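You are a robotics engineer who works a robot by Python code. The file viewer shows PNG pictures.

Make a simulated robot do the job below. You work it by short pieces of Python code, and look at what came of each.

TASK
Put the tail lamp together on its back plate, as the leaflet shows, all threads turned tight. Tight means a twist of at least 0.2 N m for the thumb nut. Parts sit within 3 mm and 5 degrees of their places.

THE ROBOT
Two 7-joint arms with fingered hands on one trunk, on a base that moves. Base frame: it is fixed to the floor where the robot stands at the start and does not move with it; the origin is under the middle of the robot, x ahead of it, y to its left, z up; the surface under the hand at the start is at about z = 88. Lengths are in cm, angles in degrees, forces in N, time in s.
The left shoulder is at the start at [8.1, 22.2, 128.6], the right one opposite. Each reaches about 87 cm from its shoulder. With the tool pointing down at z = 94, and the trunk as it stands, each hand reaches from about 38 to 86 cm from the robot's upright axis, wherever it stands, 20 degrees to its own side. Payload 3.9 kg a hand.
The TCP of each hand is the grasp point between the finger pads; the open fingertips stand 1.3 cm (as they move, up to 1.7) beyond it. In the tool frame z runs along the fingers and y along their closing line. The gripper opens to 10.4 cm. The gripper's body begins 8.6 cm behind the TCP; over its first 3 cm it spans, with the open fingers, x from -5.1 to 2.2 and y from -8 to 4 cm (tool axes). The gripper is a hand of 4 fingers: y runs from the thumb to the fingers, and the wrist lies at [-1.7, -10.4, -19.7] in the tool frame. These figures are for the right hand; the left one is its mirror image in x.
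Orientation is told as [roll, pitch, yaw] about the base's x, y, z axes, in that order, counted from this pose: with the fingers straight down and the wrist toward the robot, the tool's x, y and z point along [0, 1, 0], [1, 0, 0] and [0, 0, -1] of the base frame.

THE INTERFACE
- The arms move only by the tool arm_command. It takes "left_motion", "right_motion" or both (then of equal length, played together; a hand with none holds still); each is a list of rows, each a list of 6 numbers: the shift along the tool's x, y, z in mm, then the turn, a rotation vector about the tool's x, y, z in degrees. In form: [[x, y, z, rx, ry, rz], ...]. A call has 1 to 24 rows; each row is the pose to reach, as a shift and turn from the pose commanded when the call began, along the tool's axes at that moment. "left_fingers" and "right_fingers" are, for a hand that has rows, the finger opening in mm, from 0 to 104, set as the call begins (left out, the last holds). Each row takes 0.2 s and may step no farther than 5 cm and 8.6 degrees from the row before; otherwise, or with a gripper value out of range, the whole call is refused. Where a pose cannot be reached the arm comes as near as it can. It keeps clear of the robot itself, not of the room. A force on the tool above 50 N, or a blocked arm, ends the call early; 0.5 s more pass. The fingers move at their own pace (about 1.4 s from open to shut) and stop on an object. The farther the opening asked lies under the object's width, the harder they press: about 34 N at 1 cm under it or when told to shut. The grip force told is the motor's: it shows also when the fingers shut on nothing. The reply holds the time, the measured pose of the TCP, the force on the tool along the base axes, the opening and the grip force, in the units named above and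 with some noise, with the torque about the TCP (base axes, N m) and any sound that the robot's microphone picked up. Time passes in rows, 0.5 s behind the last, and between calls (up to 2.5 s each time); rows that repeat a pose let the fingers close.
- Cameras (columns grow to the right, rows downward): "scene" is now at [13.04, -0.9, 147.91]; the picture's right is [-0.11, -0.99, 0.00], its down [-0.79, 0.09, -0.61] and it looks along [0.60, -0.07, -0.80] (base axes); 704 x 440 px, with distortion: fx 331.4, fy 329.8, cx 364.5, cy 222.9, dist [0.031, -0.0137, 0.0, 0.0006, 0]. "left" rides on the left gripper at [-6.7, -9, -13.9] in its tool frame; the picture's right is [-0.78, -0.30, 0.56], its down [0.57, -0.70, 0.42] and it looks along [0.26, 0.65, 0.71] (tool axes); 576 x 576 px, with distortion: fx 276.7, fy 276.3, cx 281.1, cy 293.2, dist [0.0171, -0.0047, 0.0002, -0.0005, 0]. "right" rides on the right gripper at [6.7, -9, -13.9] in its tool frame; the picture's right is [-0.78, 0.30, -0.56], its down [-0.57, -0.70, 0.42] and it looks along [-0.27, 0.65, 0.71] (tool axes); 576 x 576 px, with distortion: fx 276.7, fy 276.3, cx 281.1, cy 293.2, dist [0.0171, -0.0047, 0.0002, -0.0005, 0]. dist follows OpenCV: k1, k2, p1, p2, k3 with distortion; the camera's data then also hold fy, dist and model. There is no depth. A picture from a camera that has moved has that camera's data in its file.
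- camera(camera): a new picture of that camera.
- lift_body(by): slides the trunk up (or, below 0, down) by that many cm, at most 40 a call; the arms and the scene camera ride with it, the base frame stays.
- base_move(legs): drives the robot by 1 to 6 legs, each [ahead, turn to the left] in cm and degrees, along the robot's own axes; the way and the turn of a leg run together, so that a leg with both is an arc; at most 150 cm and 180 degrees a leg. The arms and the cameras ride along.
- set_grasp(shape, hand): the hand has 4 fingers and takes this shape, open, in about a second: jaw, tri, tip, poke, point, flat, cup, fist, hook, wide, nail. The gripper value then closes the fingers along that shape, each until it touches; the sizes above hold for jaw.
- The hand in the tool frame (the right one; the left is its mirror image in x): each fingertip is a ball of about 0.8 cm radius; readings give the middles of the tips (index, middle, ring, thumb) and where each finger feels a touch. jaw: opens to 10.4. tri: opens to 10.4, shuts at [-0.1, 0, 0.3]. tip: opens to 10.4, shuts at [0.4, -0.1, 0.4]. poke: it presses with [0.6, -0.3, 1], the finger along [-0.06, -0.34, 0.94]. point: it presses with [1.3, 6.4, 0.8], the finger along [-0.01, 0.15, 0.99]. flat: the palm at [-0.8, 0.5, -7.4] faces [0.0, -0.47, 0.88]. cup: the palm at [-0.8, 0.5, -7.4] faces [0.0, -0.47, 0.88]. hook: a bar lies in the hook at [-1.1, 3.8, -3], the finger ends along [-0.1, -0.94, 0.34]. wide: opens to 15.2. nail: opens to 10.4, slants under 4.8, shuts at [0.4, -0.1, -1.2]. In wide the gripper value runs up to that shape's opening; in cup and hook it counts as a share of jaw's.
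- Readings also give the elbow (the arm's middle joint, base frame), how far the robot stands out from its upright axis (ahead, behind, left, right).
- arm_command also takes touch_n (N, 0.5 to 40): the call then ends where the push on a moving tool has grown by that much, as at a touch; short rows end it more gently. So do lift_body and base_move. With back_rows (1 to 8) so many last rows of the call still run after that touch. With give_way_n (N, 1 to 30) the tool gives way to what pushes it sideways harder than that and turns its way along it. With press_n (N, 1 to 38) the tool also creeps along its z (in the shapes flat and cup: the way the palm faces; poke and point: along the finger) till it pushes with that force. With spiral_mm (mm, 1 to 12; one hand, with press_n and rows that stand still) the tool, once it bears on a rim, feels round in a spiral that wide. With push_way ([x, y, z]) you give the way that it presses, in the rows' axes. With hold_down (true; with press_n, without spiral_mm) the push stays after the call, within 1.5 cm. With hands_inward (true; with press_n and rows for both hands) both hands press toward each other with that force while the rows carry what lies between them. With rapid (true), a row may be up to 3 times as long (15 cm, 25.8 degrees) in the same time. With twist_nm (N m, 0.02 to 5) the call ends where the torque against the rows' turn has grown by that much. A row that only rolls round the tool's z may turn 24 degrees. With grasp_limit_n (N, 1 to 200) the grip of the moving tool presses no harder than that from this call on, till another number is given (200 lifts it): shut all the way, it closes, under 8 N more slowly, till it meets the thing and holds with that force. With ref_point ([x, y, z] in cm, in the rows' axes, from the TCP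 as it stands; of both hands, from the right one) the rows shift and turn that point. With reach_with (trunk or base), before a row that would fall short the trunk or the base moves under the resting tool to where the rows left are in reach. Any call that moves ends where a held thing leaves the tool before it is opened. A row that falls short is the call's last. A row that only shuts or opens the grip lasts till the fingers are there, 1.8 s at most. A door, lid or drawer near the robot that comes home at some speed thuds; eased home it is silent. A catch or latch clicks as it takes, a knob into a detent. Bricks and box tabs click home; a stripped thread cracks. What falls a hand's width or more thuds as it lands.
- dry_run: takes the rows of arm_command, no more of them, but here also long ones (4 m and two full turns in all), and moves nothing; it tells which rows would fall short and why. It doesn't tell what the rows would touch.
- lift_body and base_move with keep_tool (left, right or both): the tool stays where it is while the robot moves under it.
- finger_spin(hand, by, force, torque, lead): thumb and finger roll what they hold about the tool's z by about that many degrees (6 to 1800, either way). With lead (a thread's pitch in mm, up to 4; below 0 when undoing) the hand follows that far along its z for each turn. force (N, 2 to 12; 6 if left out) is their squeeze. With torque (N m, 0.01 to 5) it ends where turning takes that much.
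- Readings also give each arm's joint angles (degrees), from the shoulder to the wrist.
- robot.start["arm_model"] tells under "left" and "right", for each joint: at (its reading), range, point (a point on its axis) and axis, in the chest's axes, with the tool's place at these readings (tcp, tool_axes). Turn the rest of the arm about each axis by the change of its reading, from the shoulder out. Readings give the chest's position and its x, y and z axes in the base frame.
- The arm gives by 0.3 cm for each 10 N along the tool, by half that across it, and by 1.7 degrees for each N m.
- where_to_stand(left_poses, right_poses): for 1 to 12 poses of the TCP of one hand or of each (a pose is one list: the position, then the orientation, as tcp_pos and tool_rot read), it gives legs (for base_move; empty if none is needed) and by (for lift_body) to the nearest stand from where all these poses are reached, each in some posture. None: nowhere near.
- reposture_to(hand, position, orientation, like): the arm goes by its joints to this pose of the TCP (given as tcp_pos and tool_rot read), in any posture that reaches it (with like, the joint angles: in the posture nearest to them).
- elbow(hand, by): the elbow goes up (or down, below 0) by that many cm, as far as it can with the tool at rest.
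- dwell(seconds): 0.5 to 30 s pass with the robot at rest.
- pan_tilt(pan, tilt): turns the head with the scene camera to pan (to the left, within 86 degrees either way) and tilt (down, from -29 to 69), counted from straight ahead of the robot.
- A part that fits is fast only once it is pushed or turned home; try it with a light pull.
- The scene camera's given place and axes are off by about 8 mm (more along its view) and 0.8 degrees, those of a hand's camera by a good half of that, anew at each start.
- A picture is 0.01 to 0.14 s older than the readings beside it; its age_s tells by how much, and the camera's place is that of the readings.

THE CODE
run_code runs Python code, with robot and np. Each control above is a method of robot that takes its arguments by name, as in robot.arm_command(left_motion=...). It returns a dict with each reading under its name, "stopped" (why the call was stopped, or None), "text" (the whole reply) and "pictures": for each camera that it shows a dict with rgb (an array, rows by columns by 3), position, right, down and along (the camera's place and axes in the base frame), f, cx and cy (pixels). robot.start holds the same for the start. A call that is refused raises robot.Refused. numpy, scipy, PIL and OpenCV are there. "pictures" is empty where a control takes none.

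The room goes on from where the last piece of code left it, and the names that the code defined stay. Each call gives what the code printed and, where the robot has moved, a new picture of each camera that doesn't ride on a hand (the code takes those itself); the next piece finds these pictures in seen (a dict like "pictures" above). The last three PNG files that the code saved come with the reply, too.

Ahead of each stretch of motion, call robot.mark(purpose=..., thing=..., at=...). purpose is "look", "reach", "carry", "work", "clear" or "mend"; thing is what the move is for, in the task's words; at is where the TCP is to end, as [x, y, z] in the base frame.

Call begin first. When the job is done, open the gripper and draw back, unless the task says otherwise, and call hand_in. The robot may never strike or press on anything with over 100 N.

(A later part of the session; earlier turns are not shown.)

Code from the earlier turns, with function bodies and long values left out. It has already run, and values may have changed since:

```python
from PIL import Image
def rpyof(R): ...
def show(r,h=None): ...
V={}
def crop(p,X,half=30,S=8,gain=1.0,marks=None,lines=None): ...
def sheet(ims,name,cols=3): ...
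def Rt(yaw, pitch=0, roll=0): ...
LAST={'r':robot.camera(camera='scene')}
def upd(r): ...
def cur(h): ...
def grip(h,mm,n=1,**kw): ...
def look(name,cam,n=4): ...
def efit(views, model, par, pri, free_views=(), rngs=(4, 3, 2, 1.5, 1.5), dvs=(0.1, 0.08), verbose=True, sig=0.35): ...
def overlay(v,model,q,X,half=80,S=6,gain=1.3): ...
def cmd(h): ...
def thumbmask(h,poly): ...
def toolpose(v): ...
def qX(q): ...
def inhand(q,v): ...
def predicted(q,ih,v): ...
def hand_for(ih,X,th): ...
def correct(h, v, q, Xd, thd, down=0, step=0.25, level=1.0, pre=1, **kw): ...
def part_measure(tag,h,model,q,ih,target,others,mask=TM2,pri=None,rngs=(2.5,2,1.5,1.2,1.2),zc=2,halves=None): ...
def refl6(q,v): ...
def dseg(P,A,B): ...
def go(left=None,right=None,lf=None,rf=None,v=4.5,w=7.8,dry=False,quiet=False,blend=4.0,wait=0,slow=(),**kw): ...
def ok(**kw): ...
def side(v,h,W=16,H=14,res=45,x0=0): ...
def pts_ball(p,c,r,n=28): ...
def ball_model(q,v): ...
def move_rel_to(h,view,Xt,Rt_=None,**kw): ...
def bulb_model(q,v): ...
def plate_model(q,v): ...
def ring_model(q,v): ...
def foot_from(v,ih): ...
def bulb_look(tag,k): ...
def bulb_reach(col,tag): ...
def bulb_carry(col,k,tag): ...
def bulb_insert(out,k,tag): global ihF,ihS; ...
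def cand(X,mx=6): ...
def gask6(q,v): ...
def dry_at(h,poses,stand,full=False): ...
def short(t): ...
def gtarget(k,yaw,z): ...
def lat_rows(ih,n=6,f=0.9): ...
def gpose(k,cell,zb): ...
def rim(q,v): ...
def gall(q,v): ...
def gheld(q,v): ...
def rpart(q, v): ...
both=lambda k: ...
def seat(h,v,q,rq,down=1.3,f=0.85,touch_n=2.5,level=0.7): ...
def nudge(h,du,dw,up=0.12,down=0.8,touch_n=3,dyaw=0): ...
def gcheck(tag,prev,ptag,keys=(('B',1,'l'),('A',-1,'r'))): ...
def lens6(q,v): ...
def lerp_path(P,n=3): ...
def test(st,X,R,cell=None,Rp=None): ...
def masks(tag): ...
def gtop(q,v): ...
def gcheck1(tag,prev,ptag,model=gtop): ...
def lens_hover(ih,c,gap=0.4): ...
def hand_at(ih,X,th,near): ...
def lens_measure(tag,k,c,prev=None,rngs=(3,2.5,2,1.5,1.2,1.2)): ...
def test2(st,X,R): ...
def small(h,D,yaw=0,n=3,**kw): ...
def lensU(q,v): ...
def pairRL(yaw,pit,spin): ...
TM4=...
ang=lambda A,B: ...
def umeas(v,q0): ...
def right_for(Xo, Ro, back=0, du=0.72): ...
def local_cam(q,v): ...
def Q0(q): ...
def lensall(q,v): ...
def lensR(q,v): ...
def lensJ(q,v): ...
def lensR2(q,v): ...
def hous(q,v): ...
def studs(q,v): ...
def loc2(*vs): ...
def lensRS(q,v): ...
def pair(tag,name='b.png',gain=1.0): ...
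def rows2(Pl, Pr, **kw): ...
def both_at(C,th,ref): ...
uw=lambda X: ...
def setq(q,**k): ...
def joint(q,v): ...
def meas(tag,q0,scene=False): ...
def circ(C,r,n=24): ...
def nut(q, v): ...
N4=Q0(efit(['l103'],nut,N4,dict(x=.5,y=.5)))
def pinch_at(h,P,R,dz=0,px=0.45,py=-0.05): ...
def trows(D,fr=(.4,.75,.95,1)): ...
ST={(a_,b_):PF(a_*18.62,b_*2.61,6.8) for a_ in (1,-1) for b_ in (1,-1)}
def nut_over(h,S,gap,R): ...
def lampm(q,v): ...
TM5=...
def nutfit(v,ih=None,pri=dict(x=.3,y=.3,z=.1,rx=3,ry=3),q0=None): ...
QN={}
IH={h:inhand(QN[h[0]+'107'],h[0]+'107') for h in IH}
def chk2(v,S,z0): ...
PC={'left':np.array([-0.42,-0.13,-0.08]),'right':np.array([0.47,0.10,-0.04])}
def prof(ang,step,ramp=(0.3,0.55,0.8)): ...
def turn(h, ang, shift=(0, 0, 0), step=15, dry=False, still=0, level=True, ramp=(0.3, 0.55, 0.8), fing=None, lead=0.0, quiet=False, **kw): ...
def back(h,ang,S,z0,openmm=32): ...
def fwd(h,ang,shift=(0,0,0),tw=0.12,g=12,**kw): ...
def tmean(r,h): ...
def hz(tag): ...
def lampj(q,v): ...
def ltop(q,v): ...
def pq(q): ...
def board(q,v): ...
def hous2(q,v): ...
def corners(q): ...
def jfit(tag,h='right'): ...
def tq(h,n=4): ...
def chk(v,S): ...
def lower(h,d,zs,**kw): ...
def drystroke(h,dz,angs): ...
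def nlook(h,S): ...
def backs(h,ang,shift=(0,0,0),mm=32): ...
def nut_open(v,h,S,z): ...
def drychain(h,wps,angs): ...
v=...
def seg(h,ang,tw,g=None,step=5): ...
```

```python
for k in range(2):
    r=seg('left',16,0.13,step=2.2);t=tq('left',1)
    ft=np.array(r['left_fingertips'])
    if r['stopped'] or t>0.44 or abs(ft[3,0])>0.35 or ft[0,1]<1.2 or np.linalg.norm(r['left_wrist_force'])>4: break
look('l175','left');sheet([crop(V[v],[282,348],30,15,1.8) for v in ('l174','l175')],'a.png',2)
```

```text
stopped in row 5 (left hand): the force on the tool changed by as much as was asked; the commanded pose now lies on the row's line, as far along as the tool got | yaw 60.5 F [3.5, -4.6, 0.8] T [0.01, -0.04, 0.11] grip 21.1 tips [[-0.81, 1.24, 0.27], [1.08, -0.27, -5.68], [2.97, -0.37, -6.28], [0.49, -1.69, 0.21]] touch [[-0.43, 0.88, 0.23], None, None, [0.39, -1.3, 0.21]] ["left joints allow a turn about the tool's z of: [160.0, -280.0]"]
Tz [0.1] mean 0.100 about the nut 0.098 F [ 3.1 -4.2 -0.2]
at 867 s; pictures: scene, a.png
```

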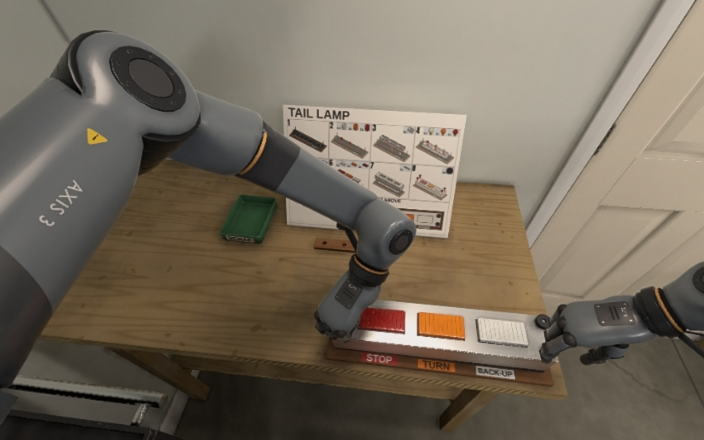

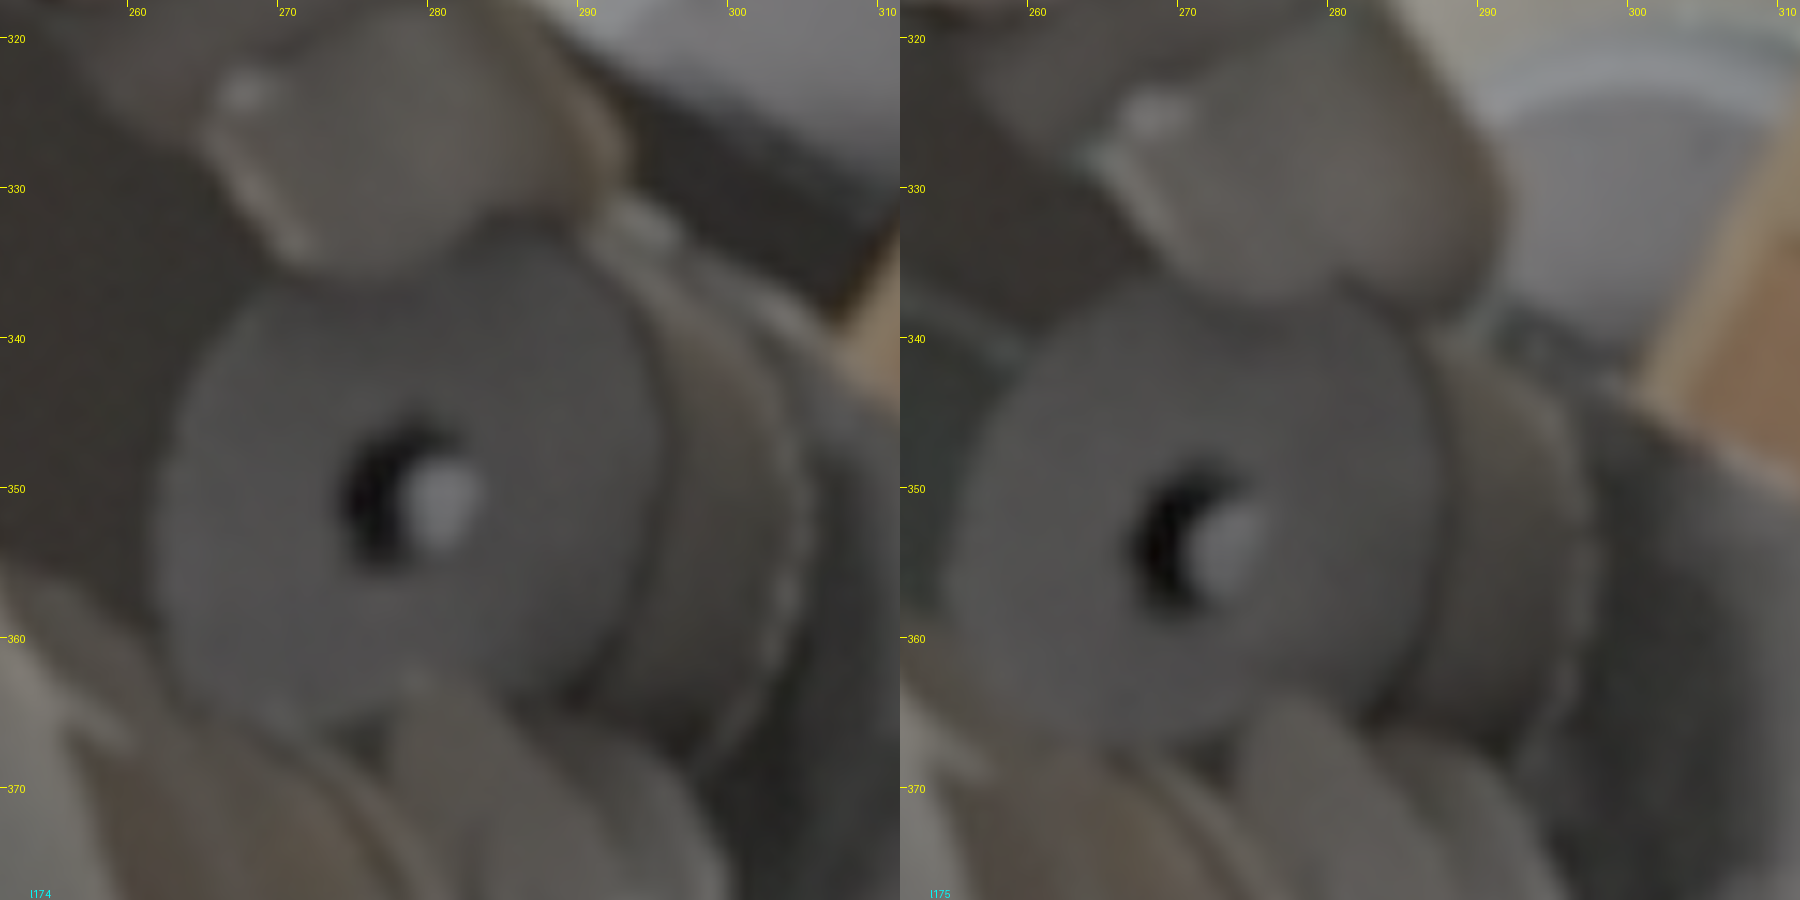

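```python
XL,RL=cmd('left');print(XL,rpyof(RL))
robot.mark(purpose='clear',thing='thumb nut',at=(XL+[0,0,3.5]).round(1).tolist())
r=grip('left',33,n=2)
# left far nut: fingers toward the inner far diagonal or the outer near one keep clear of lens and neighbour
for y in (50,40,-45,-135,135):
    R=Rt(y);T=ST[1,-1]+[0,0,0.25+3.2]-R@[0.08,0.05,0]
    print(y,end=' ');PCs=PC['left'];PC['left']=np.array([0.08,0.05,0]);drychain('left',[(XL+[0,0,3.4],RL,1),(T,R)],[90]);PC['left']=PCs
```

```text
[69.24 14.58 96.97] [-0.12 -0.18 60.19]
{'clock': 869.8, 'stopped': None, 'robot x, y, heading': [58.31, 52.64, -85.8], 'chest position': [58.36, 52.56, 137.83]}
left pos [69.4  14.26 97.03] rot [-0.2 -0.3 60.5] F [ 0.5  0.2 -0.1] T [-0.01  0.01  0.02] gap 3.15 grip 0.2 q [  94.4   25.5 -126.6   81.6  -52.2   74.5   18.1]
  > left_mean force: [0.28, -0.23, 0.24]
  > right_mean force: [0.12, -0.07, 0.05]
  > left joints allow a turn about the tool's z of: [160.0, -280.0]
  > stops so far: 2, the hardest at 60 N
tips [[-0.95, 2.49, 0.48], [1.08, -0.36, -4.6], [3.03, -0.68, -5.39], [-0.04, -2.58, 0.32]]
50 5 every row is in reach
40 6 every row is in reach
-45 12 every row is in reach
-135 16 every row is in reach
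135 10 every row is in reach
at 870 s; pictures: scene
```

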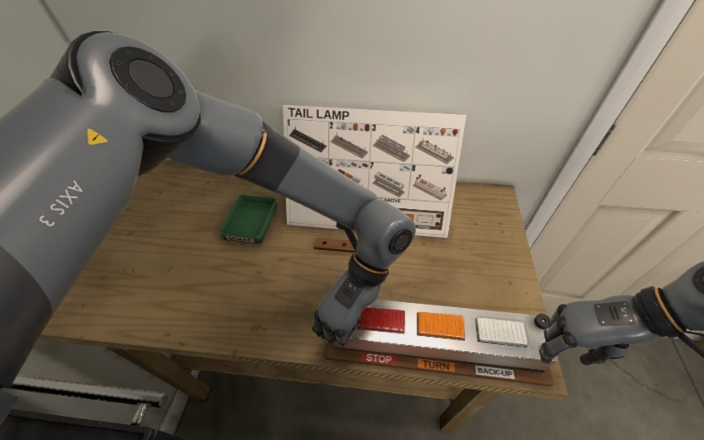

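```python
XL,RL=cmd('left');XR,RR=cmd('right')
PT3={'left':np.array([0.08,0.05,0]),'right':np.array([-0.08,0.05,0])}
Rl=Rt(45);Rr=Rt(55)
TL=ST[1,-1]+[0,0,0.25+3.3]-Rl@PT3['left'];TR=ST[-1,1]+[0,0,0.25+3.3]-Rr@PT3['right']
Lw=[(XL+[0,0,3.6],RL,1.2),(TL,Rl)];Rw=[(TR,Rr)]
if ok(left=Lw,right=Rw,v=2.5):
    robot.mark(purpose='reach',thing='thumb nut',at=(TL-[0,0,3.3]).round(1).tolist())
    r=go(left=Lw,right=Rw,v=2.5)
    if not r['stopped']:
        for h in ('left','right'): r=upd(robot.set_grasp(shape='tri',hand=h))
        look('l176','left');look('r176','right');pair('176',gain=1.2)
        for v,S in (('l176',ST[1,-1]),('r176',ST[-1,1])):
            V[v]['mask']=thumbmask(V[v]['cam'],TM4)
            n=efit([v],nut,setq(N4,x=S[0],y=S[1],z=97.02,pol=0),dict(x=.5,y=.5),rngs=(8,6,4,3,2,1.5));print(inhand(n,v)[0],toolpose(v)[0],cur(V[v]['cam'])[0],cmd(V[v]['cam'])[0]);QN[v]=n
        sheet([overlay(v,nut,QN[v],qX(QN[v]),50,8,1.6) for v in ('l176','r176')],'a.png',2)
```

```text
9 rows: every row is in reach
left fingertips at the last pose, as now bent (base frame): [[71.9, 10.2, 99.8], [68.6, 9.7, 104.9], [66.9, 10.8, 105.7], [67.7, 7.3, 100.0]]
right fingertips at the last pose, as now bent (base frame): [[32.9, 14.9, 99.8], [32.6, 11.1, 104.9], [34.0, 9.8, 105.7], [30.2, 9.5, 100.0]]
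{'clock': 872.1, 'stopped': None, 'robot x, y, heading': [58.31, 52.64, -85.8], 'chest position': [58.35, 52.56, 137.83]}
left pos [ 69.55   9.18 100.38] rot [ 0.1 -0.1 45.1] F [-0.7 -1.   0. ] T [ 0.02 -0.02  0.05] gap 3.14 grip 0.1 q [  98.4   23.5 -125.    75.9  -56.8   82.2    3.9]
right pos [ 32.04  12.12 100.28] rot [ 0.1 -0.1 54.9] F [-0.1  0.1  0.2] T [ 0.   -0.01  0.01] gap 4.29 grip 0.1 q [ 31.2  75.8 -55.6  90.5 -69.4  86.2  52.5]
  > left joints allow a turn about the tool's z of: [270.0, -300.0]
  > right joints allow a turn about the tool's z of: [100.0, -240.0]
  > stops so far: 2, the hardest at 60 N
9 rows; off by {'left': array([-0.01,  0.03,  0.06]), 'right': array([ 0.09,  0.08, -0.04])} elbows [83.04, 16.48, 142.94] [11.22, 30.24, 131.84]
{'x': '69.402+-0.011', 'y': '9.184+-0.011'}
   l176 n 56 in 41 med 0.30 dv None
[ 0.11 -0.07  3.39] [ 69.52   9.13 100.41] [ 69.55   9.18 100.38] [ 69.54   9.15 100.3 ]
{'x': '32.098+-0.010', 'y': '11.900+-0.008'}
   r176 n 61 in 48 med 0.18 dv None
[-0.12  0.21  3.3 ] [ 31.87  11.79 100.32] [ 32.06  12.12 100.29] [ 31.99  12.07 100.3 ]
at 879 s; pictures: scene, b.png, a.png
```

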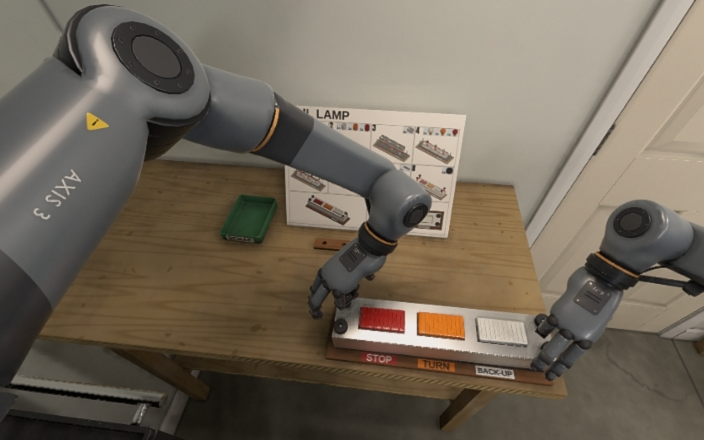

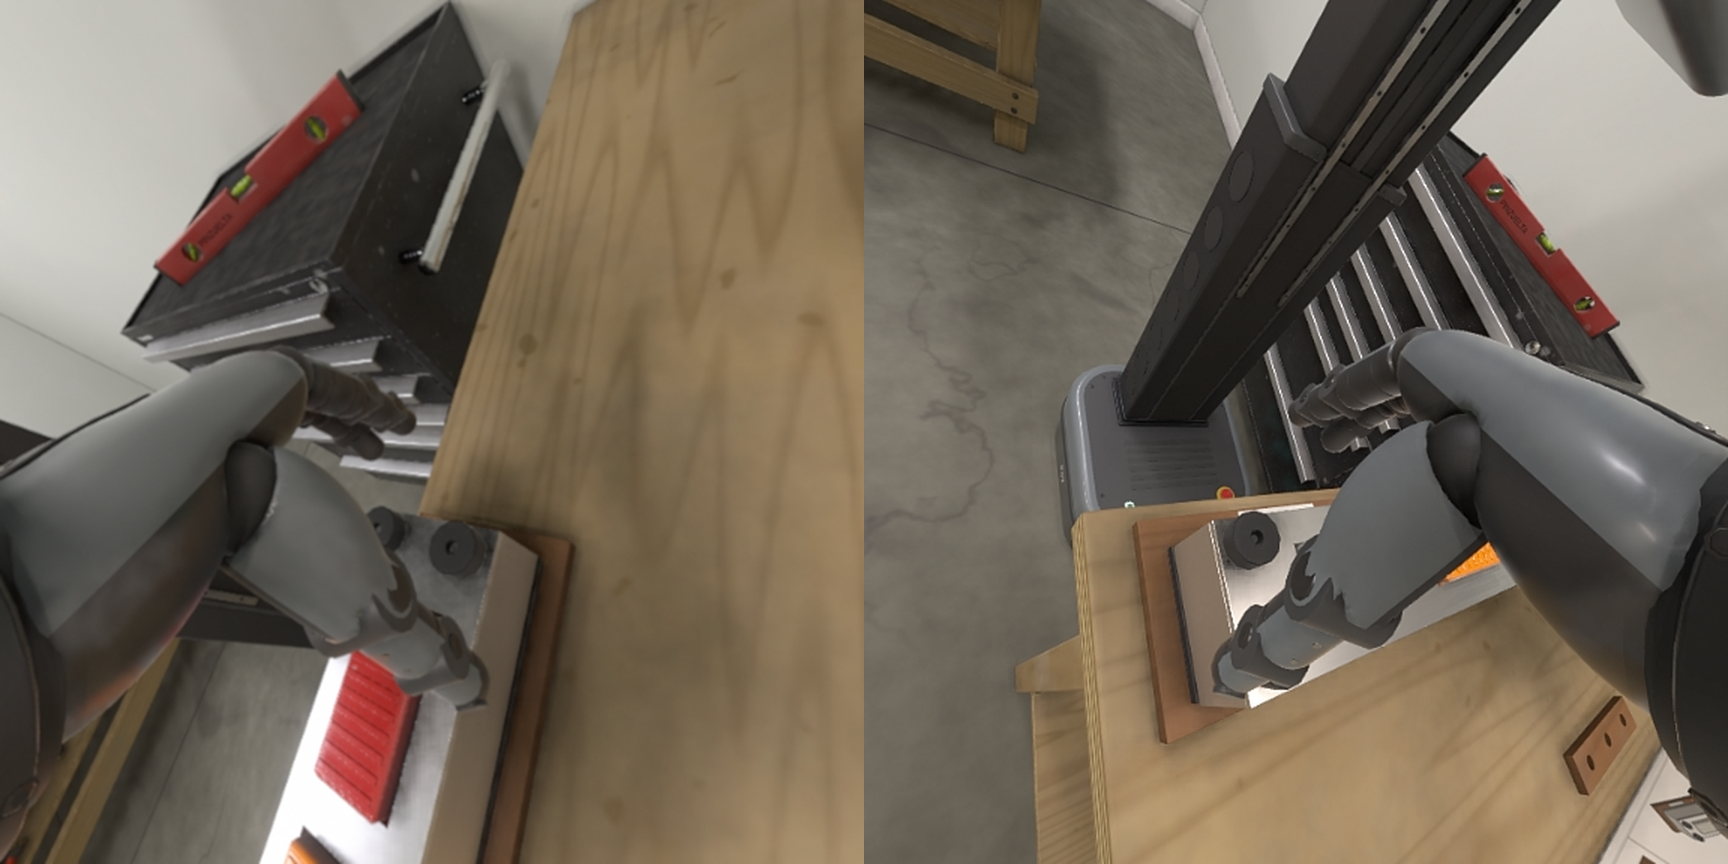

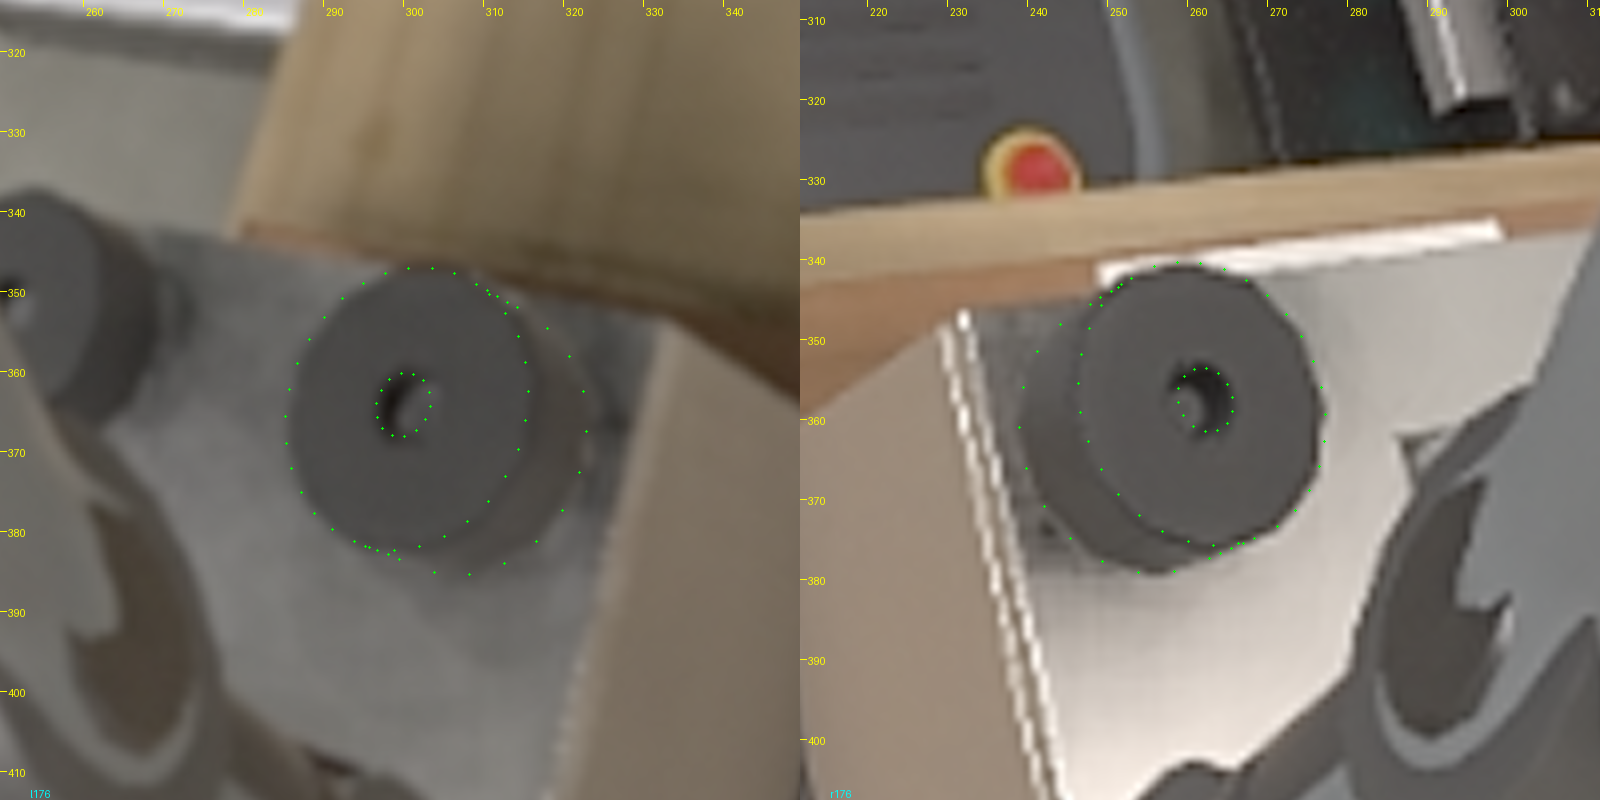

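```python
print(PC, PT3)
print(ST)
for h in ['left','right']:
    print(h, cur(h), cmd(h))
```

```text
{'left': array([-0.4 , -0.22, -0.05]), 'right': array([ 0.2 , -0.1 , -0.04])} {'left': array([0.08, 0.05, 0.  ]), 'right': array([-0.08,  0.05,  0.  ])}
{(1, 1): array([69.21, 14.45, 96.77]), (1, -1): array([69.54,  9.24, 96.77]), (-1, 1): array([32.04, 12.04, 96.77]), (-1, -1): array([32.38,  6.83, 96.77])}
left (array([ 69.55,   9.18, 100.38]), array([[-0.71,  0.71, -0.  ],
       [ 0.71,  0.71,  0.  ],
       [ 0.  ,  0.  , -1.  ]])) (array([ 69.54,   9.15, 100.3 ]), array([[-0.71,  0.71, -0.  ],
       [ 0.71,  0.71,  0.  ],
       [ 0.  , -0.  , -1.  ]]))
right (array([ 32.06,  12.12, 100.29]), array([[-0.82,  0.58, -0.  ],
       [ 0.58,  0.82,  0.  ],
       [ 0.  ,  0.  , -1.  ]])) (array([ 31.99,  12.07, 100.3 ]), array([[-0.82,  0.57,  0.  ],
       [ 0.57,  0.82,  0.  ],
       [ 0.  ,  0.  , -1.  ]]))
at 883 s; pictures: scene
```

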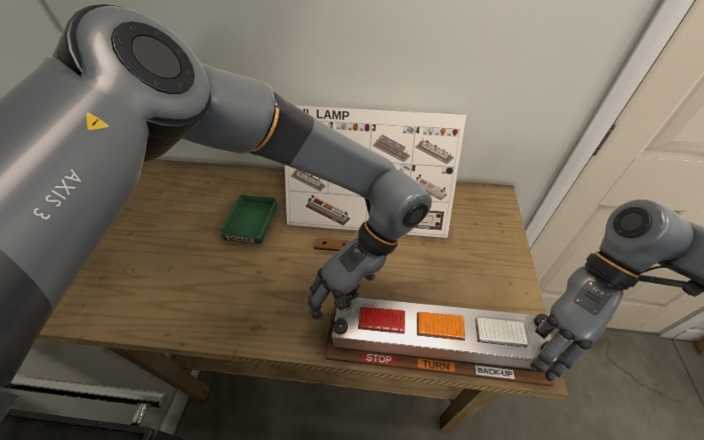

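```python
PC['left']=PT3['left'].copy();PC['right']=PT3['right'].copy()
robot.mark(purpose='reach',thing='thumb nuts (left far, right near)',at=[69.54,9.15,96.97])
zs=[0.1,0.3,0.55,0.85,1.2,1.65,2.15,2.65,3.05,3.27,3.33]
r=rows2([[0,0,-z] for z in zs],[[0,0,-z] for z in zs],left_fingers=34,right_fingers=34,touch_n=4)
print(r['left_fingertips'],r['right_fingertips'])
look('l177','left');look('r177','right');pair('177',gain=1.3)
```

```text
{'clock': 885.9, 'stopped': None, 'robot x, y, heading': [58.31, 52.64, -85.8], 'chest position': [58.37, 52.56, 137.83]}
left pos [69.55  9.19 96.96] rot [ 0.1 -0.1 45.1] F [-0.5  0.4  0.2] T [-0.01 -0.04 -0.03] gap 3.42 grip 0.0 q [  94.3   20.5 -126.    71.3  -57.7   80.7    3.2]
right pos [32.12 12.18 97.02] rot [ 0.2 -0.1 54.9] F [ 0.3  0.7 -0.3] T [ 0.03 -0.03  0.01] gap 3.26 grip 0.1 q [ 30.4  72.4 -57.3  86.8 -71.4  84.2  50.7]
  > left joints allow a turn about the tool's z of: [150.0, -310.0]
  > right joints allow a turn about the tool's z of: [100.0, -240.0]
  > stops so far: 2, the hardest at 60 N
[[-0.87, 2.38, 0.38], [1.12, 2.55, 0.41], [3.03, -0.68, -5.39], [0.03, -2.43, 0.31]] [[0.88, 2.48, 0.39], [-1.09, 2.35, 0.42], [-3.03, -0.65, -5.43], [-0.03, -2.65, 0.29]]
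at 886 s; pictures: scene, b.png
```

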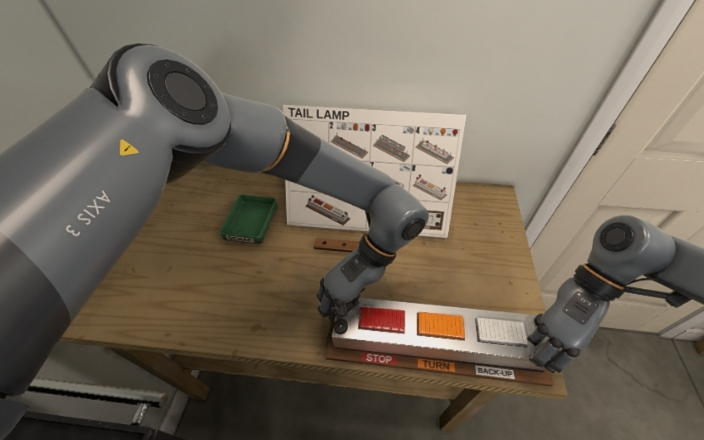

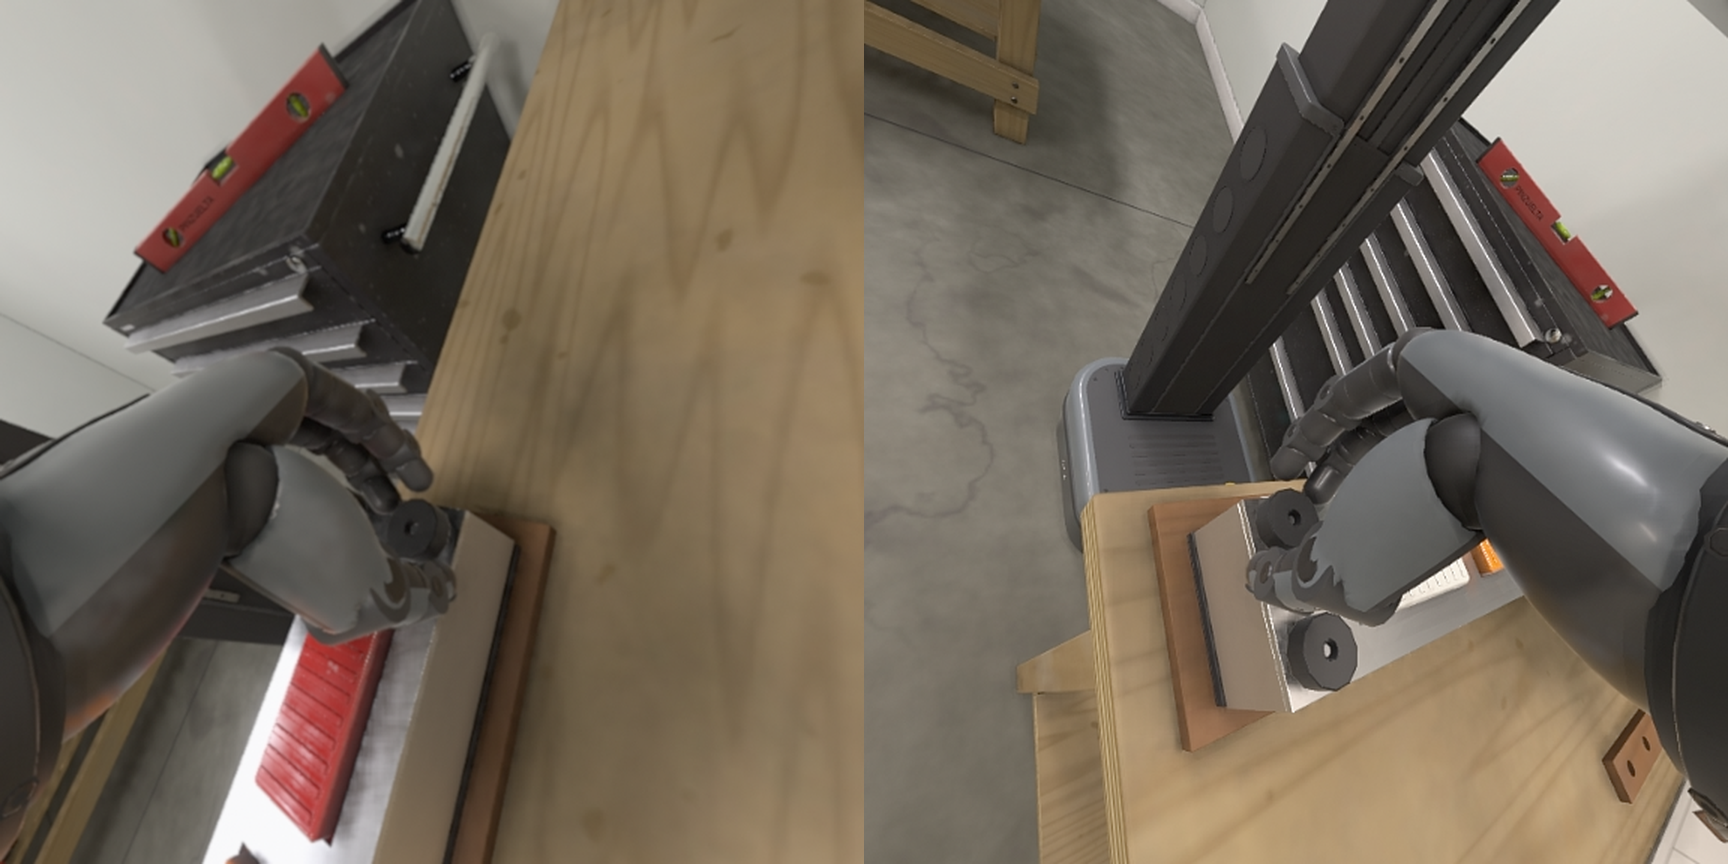

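```python
import io,contextlib
for h,v in (('left','l177'),('right','r177')):
    V[v]['mask']=thumbmask(h,TM5)
    with contextlib.redirect_stdout(io.StringIO()):
        n=nutfit(v,ih=(np.array([0.08,0,-0.05]) if h=='left' else np.array([-0.1,.25,0.05]),IH[h][1]),pri=dict(x=.2,y=.2,z=.15,rx=2,ry=2))
    print(h,qX(n).round(2),inhand(n,v)[0].round(2))
    globals()['n_'+h]=n
print([k for k in LAST['r'].keys()])
```

```text
left [69.33  9.08 97.01] [ 0.18 -0.   -0.03]
right [32.24 12.01 96.93] [-0.12  0.22  0.1 ]
['stopped', 'text', 'clock', 'left_tcp_pos', 'left_tool_rot', 'left_wrist_force', 'left_ft_torque', 'left_finger_gap', 'left_gripper_force', 'left_shape', 'left_fingertips', 'left_joint angles', 'left_elbow', 'right_tcp_pos', 'right_tool_rot', 'right_wrist_force', 'right_ft_torque', 'right_finger_gap', 'right_gripper_force', 'right_shape', 'right_fingertips', 'right_joint angles', 'right_elbow', "left joints allow a turn about the tool's z of", "right joints allow a turn about the tool's z of", 'trunk travel left (down, up)', 'robot x, y, heading', 'stands out', 'chest position', 'chest axes', 'head pan, tilt', 'stops so far', 'pictures']
at 886 s; pictures: none, as the robot has not moved
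```

```python
robot.mark(purpose='work',thing='thumb nuts (left far, right near): tighten',at=[69.54,9.15,96.97])
r=upd(robot.arm_command(left_motion=[[0]*6],right_motion=[[0]*6],left_fingers=0,right_fingers=0,grasp_limit_n=18));show(r)
print(r['left_fingertips'],r['right_fingertips'])
look('l178','left');look('r178','right')
im=Image.new('RGB',(1600,800))
im.paste(crop(V['l178'],qX(n_left),50,8,1.6),(0,0));im.paste(crop(V['r178'],qX(n_right),50,8,1.6),(800,0));im.save('b.png')
```

```text
{'clock': 888.1, 'stopped': None, 'robot x, y, heading': [58.31, 52.64, -85.8], 'chest position': [58.36, 52.39, 137.77]}
left pos [69.53  9.14 96.95] rot [ 0.  -0.2 45.1] F [ 2.2 -1.6 -0.8] T [-0.01 -0.04  0.  ] gap 1.86 grip 18.0 q [  94.4   20.5 -126.    71.4  -57.7   80.7    3.2]
right pos [31.95 12.02 96.89] rot [ 0.2 -0.1 54.9] F [-1.6 -1.6 -0.4] T [-0.01  0.03 -0.02] gap 1.71 grip 17.7 q [ 30.3  72.4 -57.3  86.8 -71.5  84.1  50.6]
  > left_mean force: [0.36, -0.74, 0.05]
  > left_touch: [[-0.65, 1.07, 0.39], [0.97, 1.1, 0.3], -, [0.07, -1.31, 0.27]]
  > right_mean force: [-0.81, 0.04, 0.18]
  > right_touch: [[0.59, 1.22, 0.36], [-0.78, 1.11, 0.42], -, [0.02, -1.33, 0.27]]
  > left joints allow a turn about the tool's z of: [150.0, -310.0]
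  > right joints allow a turn about the tool's z of: [100.0, -240.0]
  > stops so far: 2, the hardest at 60 N
[[-0.83, 1.59, 0.37], [1.13, 1.62, 0.29], [3.0, -0.68, -6.37], [0.05, -1.77, 0.41]] [[0.76, 1.56, 0.38], [-1.09, 1.52, 0.4], [-3.01, -0.51, -6.44], [-0.14, -1.73, 0.25]]
at 888 s; pictures: scene, b.png
```

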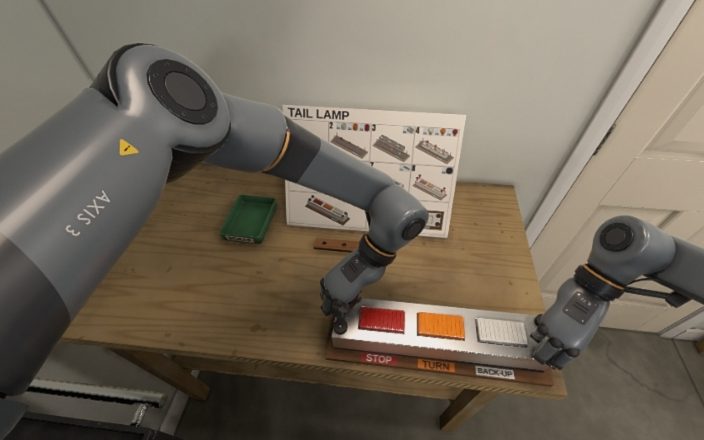

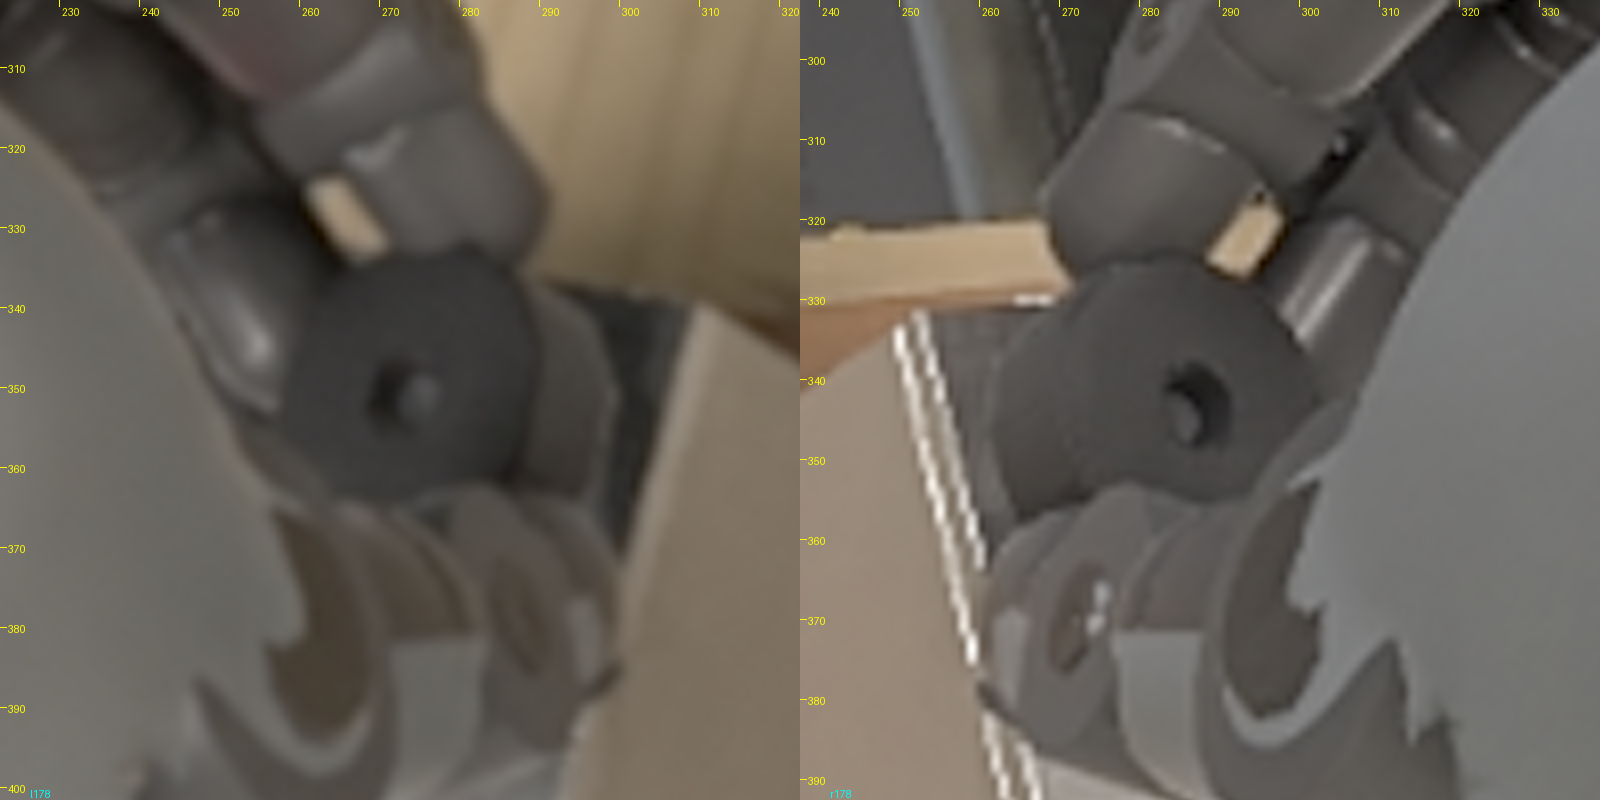

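```python
t0=np.array(LAST['r']['left_ft_torque'])
r=seg('left',40,0.36,step=4)
print([l for l in r['text'].split('\n') if 'sound' in l.lower() or 'heard' in l.lower()])
look('l179','left')
im=Image.new('RGB',(1600,800))
im.paste(crop(V['l178'],qX(n_left),50,8,1.6),(0,0));im.paste(crop(V['l179'],qX(n_left),50,8,1.6),(800,0));im.save('b.png')
show(r)
```

```text
stopped in row 8 (left hand): the force on the tool changed by as much as was asked; the commanded pose now lies on the row's line, as far along as the tool got | yaw 22.1 F [-2.0, 0.7, 0.7] T [0.03, -0.01, 0.18] grip 17.6 tips [[-0.8, 1.81, 0.43], [1.03, 1.29, 0.33], [3.0, -0.41, -6.38], [-0.11, -1.64, 0.26]] touch [[-0.77, 1.33, 0.48], [0.81, 0.96, 0.38], None, [-0.03, -1.17, 0.14]] ["left joints allow a turn about the tool's z of: [130.0, -330.0]"]
[]
{'clock': 890.3, 'stopped': "stopped in row 8 (left hand): the force on the tool changed by as much as was asked; the commanded pose now lies on the row's line, as far along as the tool got", 'robot x, y, heading': [58.31, 52.64, -85.8], 'chest position': [58.41, 52.53, 137.83]}
left pos [69.35  9.44 96.93] rot [ 0.5 -0.2 22.1] F [-2.   0.7  0.7] T [ 0.03 -0.01  0.18] gap 1.78 grip 17.6 q [  98.6   18.2 -127.1   77.9  -67.6   77.8   -7.4]
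right pos [31.97 12.03 96.87] rot [ 0.1 -0.1 54.9] F [-0.7 -2.3 -0.1] T [-0.03  0.04  0.12] gap 1.7 grip 18.0 q [ 30.8  72.5 -57.8  86.8 -71.2  84.1  50.6]
  > left_touch: [[-0.77, 1.33, 0.48], [0.81, 0.96, 0.38], -, [-0.03, -1.17, 0.14]]
  > right_touch: [[0.64, 1.21, 0.46], [-0.84, 1.06, 0.35], -, [0.07, -1.31, 0.24]]
  > left joints allow a turn about the tool's z of: [130.0, -330.0]
  > stops so far: 2, the hardest at 60 N
  > stopped in row 8 (left hand): the force on the tool changed by as much as was asked; the commanded pose now lies on the row's line, as far along as the tool got
at 890 s; pictures: scene, b.png
```

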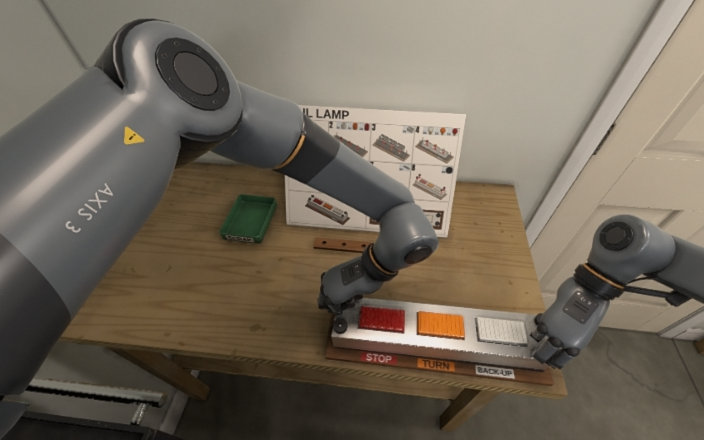

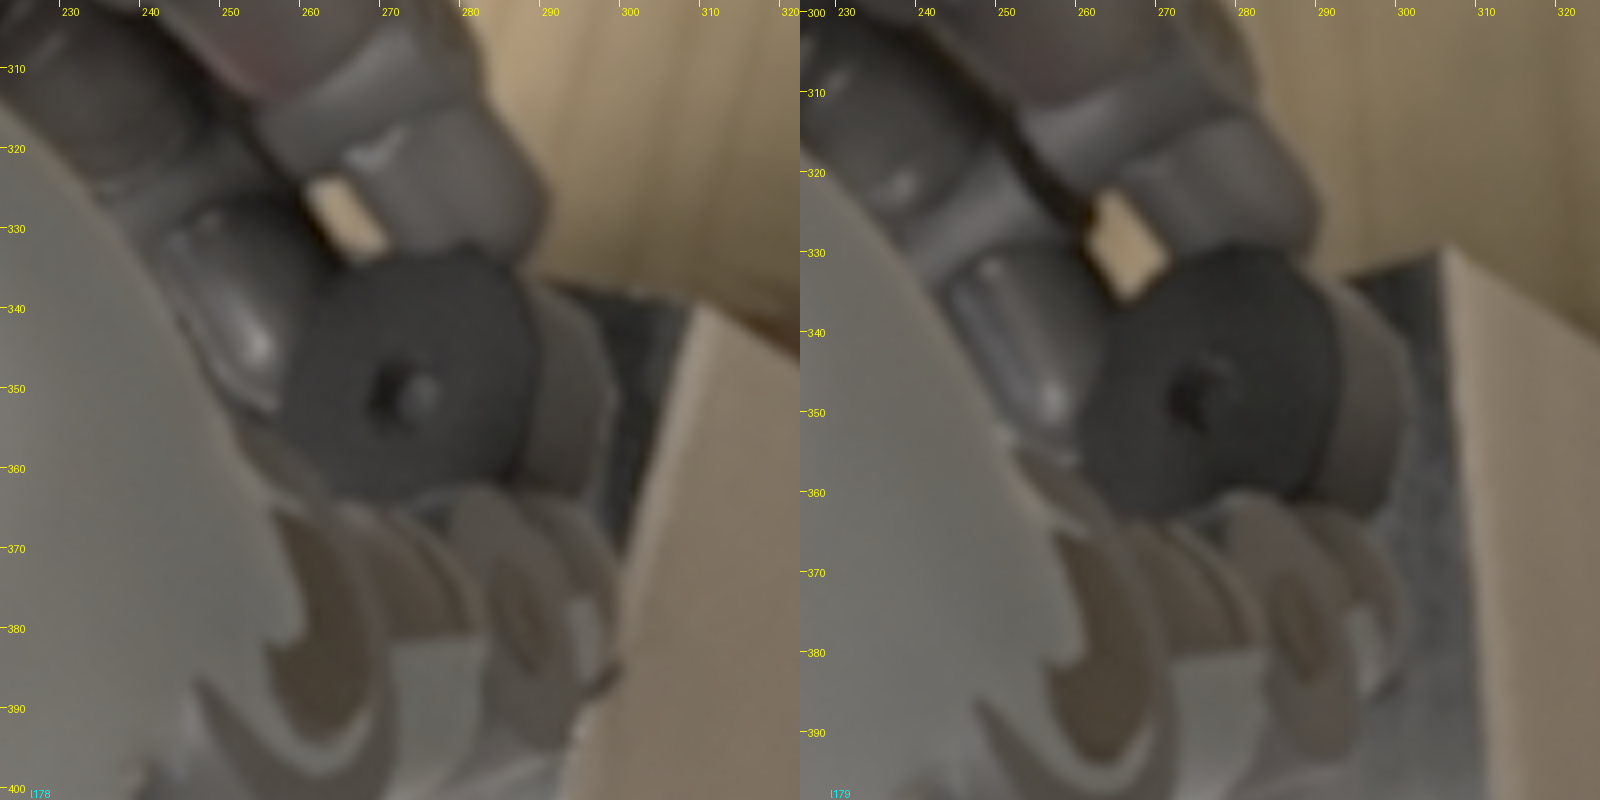

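```python
for h in ['left','right']:
    print(h,'cur',cur(h)[0],'cmd',cmd(h)[0].round(2),rpyof(cmd(h)[1]))
v='l179';V[v]['mask']=thumbmask('left',TM5)
with contextlib.redirect_stdout(io.StringIO()):
    n=nutfit(v,ih=(np.array([0.08,0,-0.05]),IH['left'][1]),pri=dict(x=.2,y=.2,z=.15,rx=2,ry=2))
print(qX(n).round(2),inhand(n,v)[0].round(2),n)
v='l178';V[v]['mask']=thumbmask('left',TM5)
with contextlib.redirect_stdout(io.StringIO()):
    n=nutfit(v,ih=(np.array([0.08,0,-0.05]),IH['left'][1]),pri=dict(x=.2,y=.2,z=.15,rx=2,ry=2))
print(qX(n).round(2),inhand(n,v)[0].round(2),n)
```

```text
left cur [69.35  9.44 96.93] cmd [69.49  9.37 96.93] [ 0.41 -0.02 21.79]
right cur [31.97 12.03 96.87] cmd [32.04 12.01 96.87] [-0.06 -0.15 54.93]
[69.4   9.23 96.93] [-0.03  0.08  0.01] {'x': np.float64(69.40390894925021), 'y': np.float64(9.227357556077973), 'z': np.float64(96.93275261110709), 'th': np.float64(77.11885786430983), 'rx': np.float64(0.74894019120117), 'ry': np.float64(-0.21117345446824162), 'r': np.float64(1.2999531651304748), 'h': np.float64(1.1629482045546133), 'ri': np.float64(0.2918465686504341), '_q0': {'x': np.float64(69.28772539697873), 'y': np.float64(9.299153642456764), 'z': np.float64(96.98998504409592), 'th': np.float64(77.11885786430983), 'rx': np.float64(0.566920941036489), 'ry': np.float64(-0.036958440052911996)}, 'pol': 0}
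[69.37  9.19 96.98] [ 0.21  0.04 -0.03] {'x': np.float64(69.36690692217952), 'y': np.float64(9.193141972598532), 'z': np.float64(96.98282481993327), 'th': np.float64(100.11880858410844), 'rx': np.float64(0.6307008051149565), 'ry': np.float64(-0.06641078956313534), 'r': np.float64(1.2999531651304748), 'h': np.float64(1.1629482045546133), 'ri': np.float64(0.2918465686504341), '_q0': {'x': np.float64(69.43075348811765), 'y': np.float64(9.068574020391711), 'z': np.float64(96.9981561929854), 'th': np.float64(100.11880858410844), 'rx': np.float64(0.3309373555222827), 'ry': np.float64(-0.1294324580033706)}, 'pol': 0}
at 890 s; pictures: scene
```

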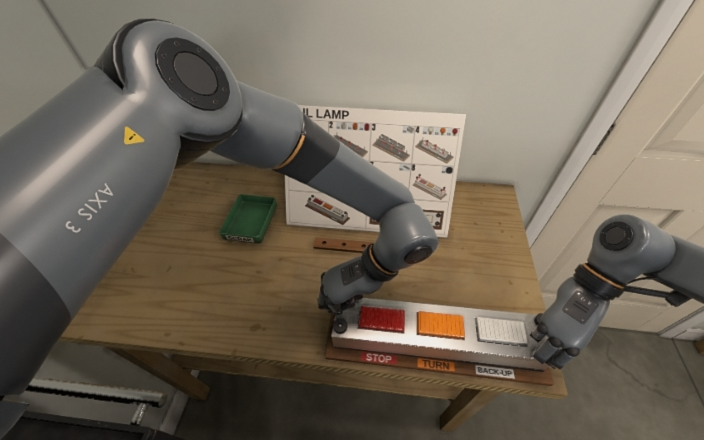

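```python
def seg2(h,ang,tw,g=None,step=5,tn=9,shift=(0,0,0)):
    kw=dict(grasp_limit_n=g,fing=0) if g else {}
    r=turn(h,ang,shift=shift,step=step,ramp=(.6,),twist_nm=tw,touch_n=tn,lead=0.1,quiet=True,**kw)
    X,R=cur(h)
    print(r['stopped'],'| pos',X,'yaw',r[h+'_tool_rot'][2],'F(tool)',(R.T@r[h+'_wrist_force']).round(1),'T',r[h+'_ft_torque'],'grip',r[h+'_gripper_force'],'tips',r[h+'_fingertips'],'touch',r.get(h+'_touch'),[l for l in r['text'].split('\n') if 'reach' in l or 'allow' in l or 'sound' in l or 'crack' in l]);return r
PC['left']=np.array([0.0,0.0,0])
r=seg2('left',40,0.2,g=21,step=5)
v0='l179';v,n=nlook('left',None)
im=Image.new('RGB',(1600,800))
im.paste(crop(V[v0],qX(n_left),50,8,1.6),(0,0));im.paste(crop(V[v],qX(n_left),50,8,1.6),(800,0));im.save('b.png')
print(r['right_ft_torque'],r['right_wrist_force'])
```

```text
None | pos [69.49  9.83 96.88] yaw -17.9 F(tool) [ 8.7 -1.8 -0.5] T [0.0, -0.02, 0.28] grip 20.9 tips [[-0.82, 1.86, 0.5], [1.07, 0.75, 0.16], [3.0, -0.41, -6.38], [0.02, -1.56, 0.16]] touch [[-0.81, 1.37, 0.47], [0.6, 0.69, 0.14], None, [-0.03, -0.99, 0.16]] ["left joints allow a turn about the tool's z of: [90.0, -360.0]"]
    l173 nut [69.38  9.69 97.06] in hand [-0.18 -0.02 -0.09]
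[0.0, 0.03, 0.09] [-1.3, -3.5, -0.2]
at 893 s; pictures: scene, b.png
```

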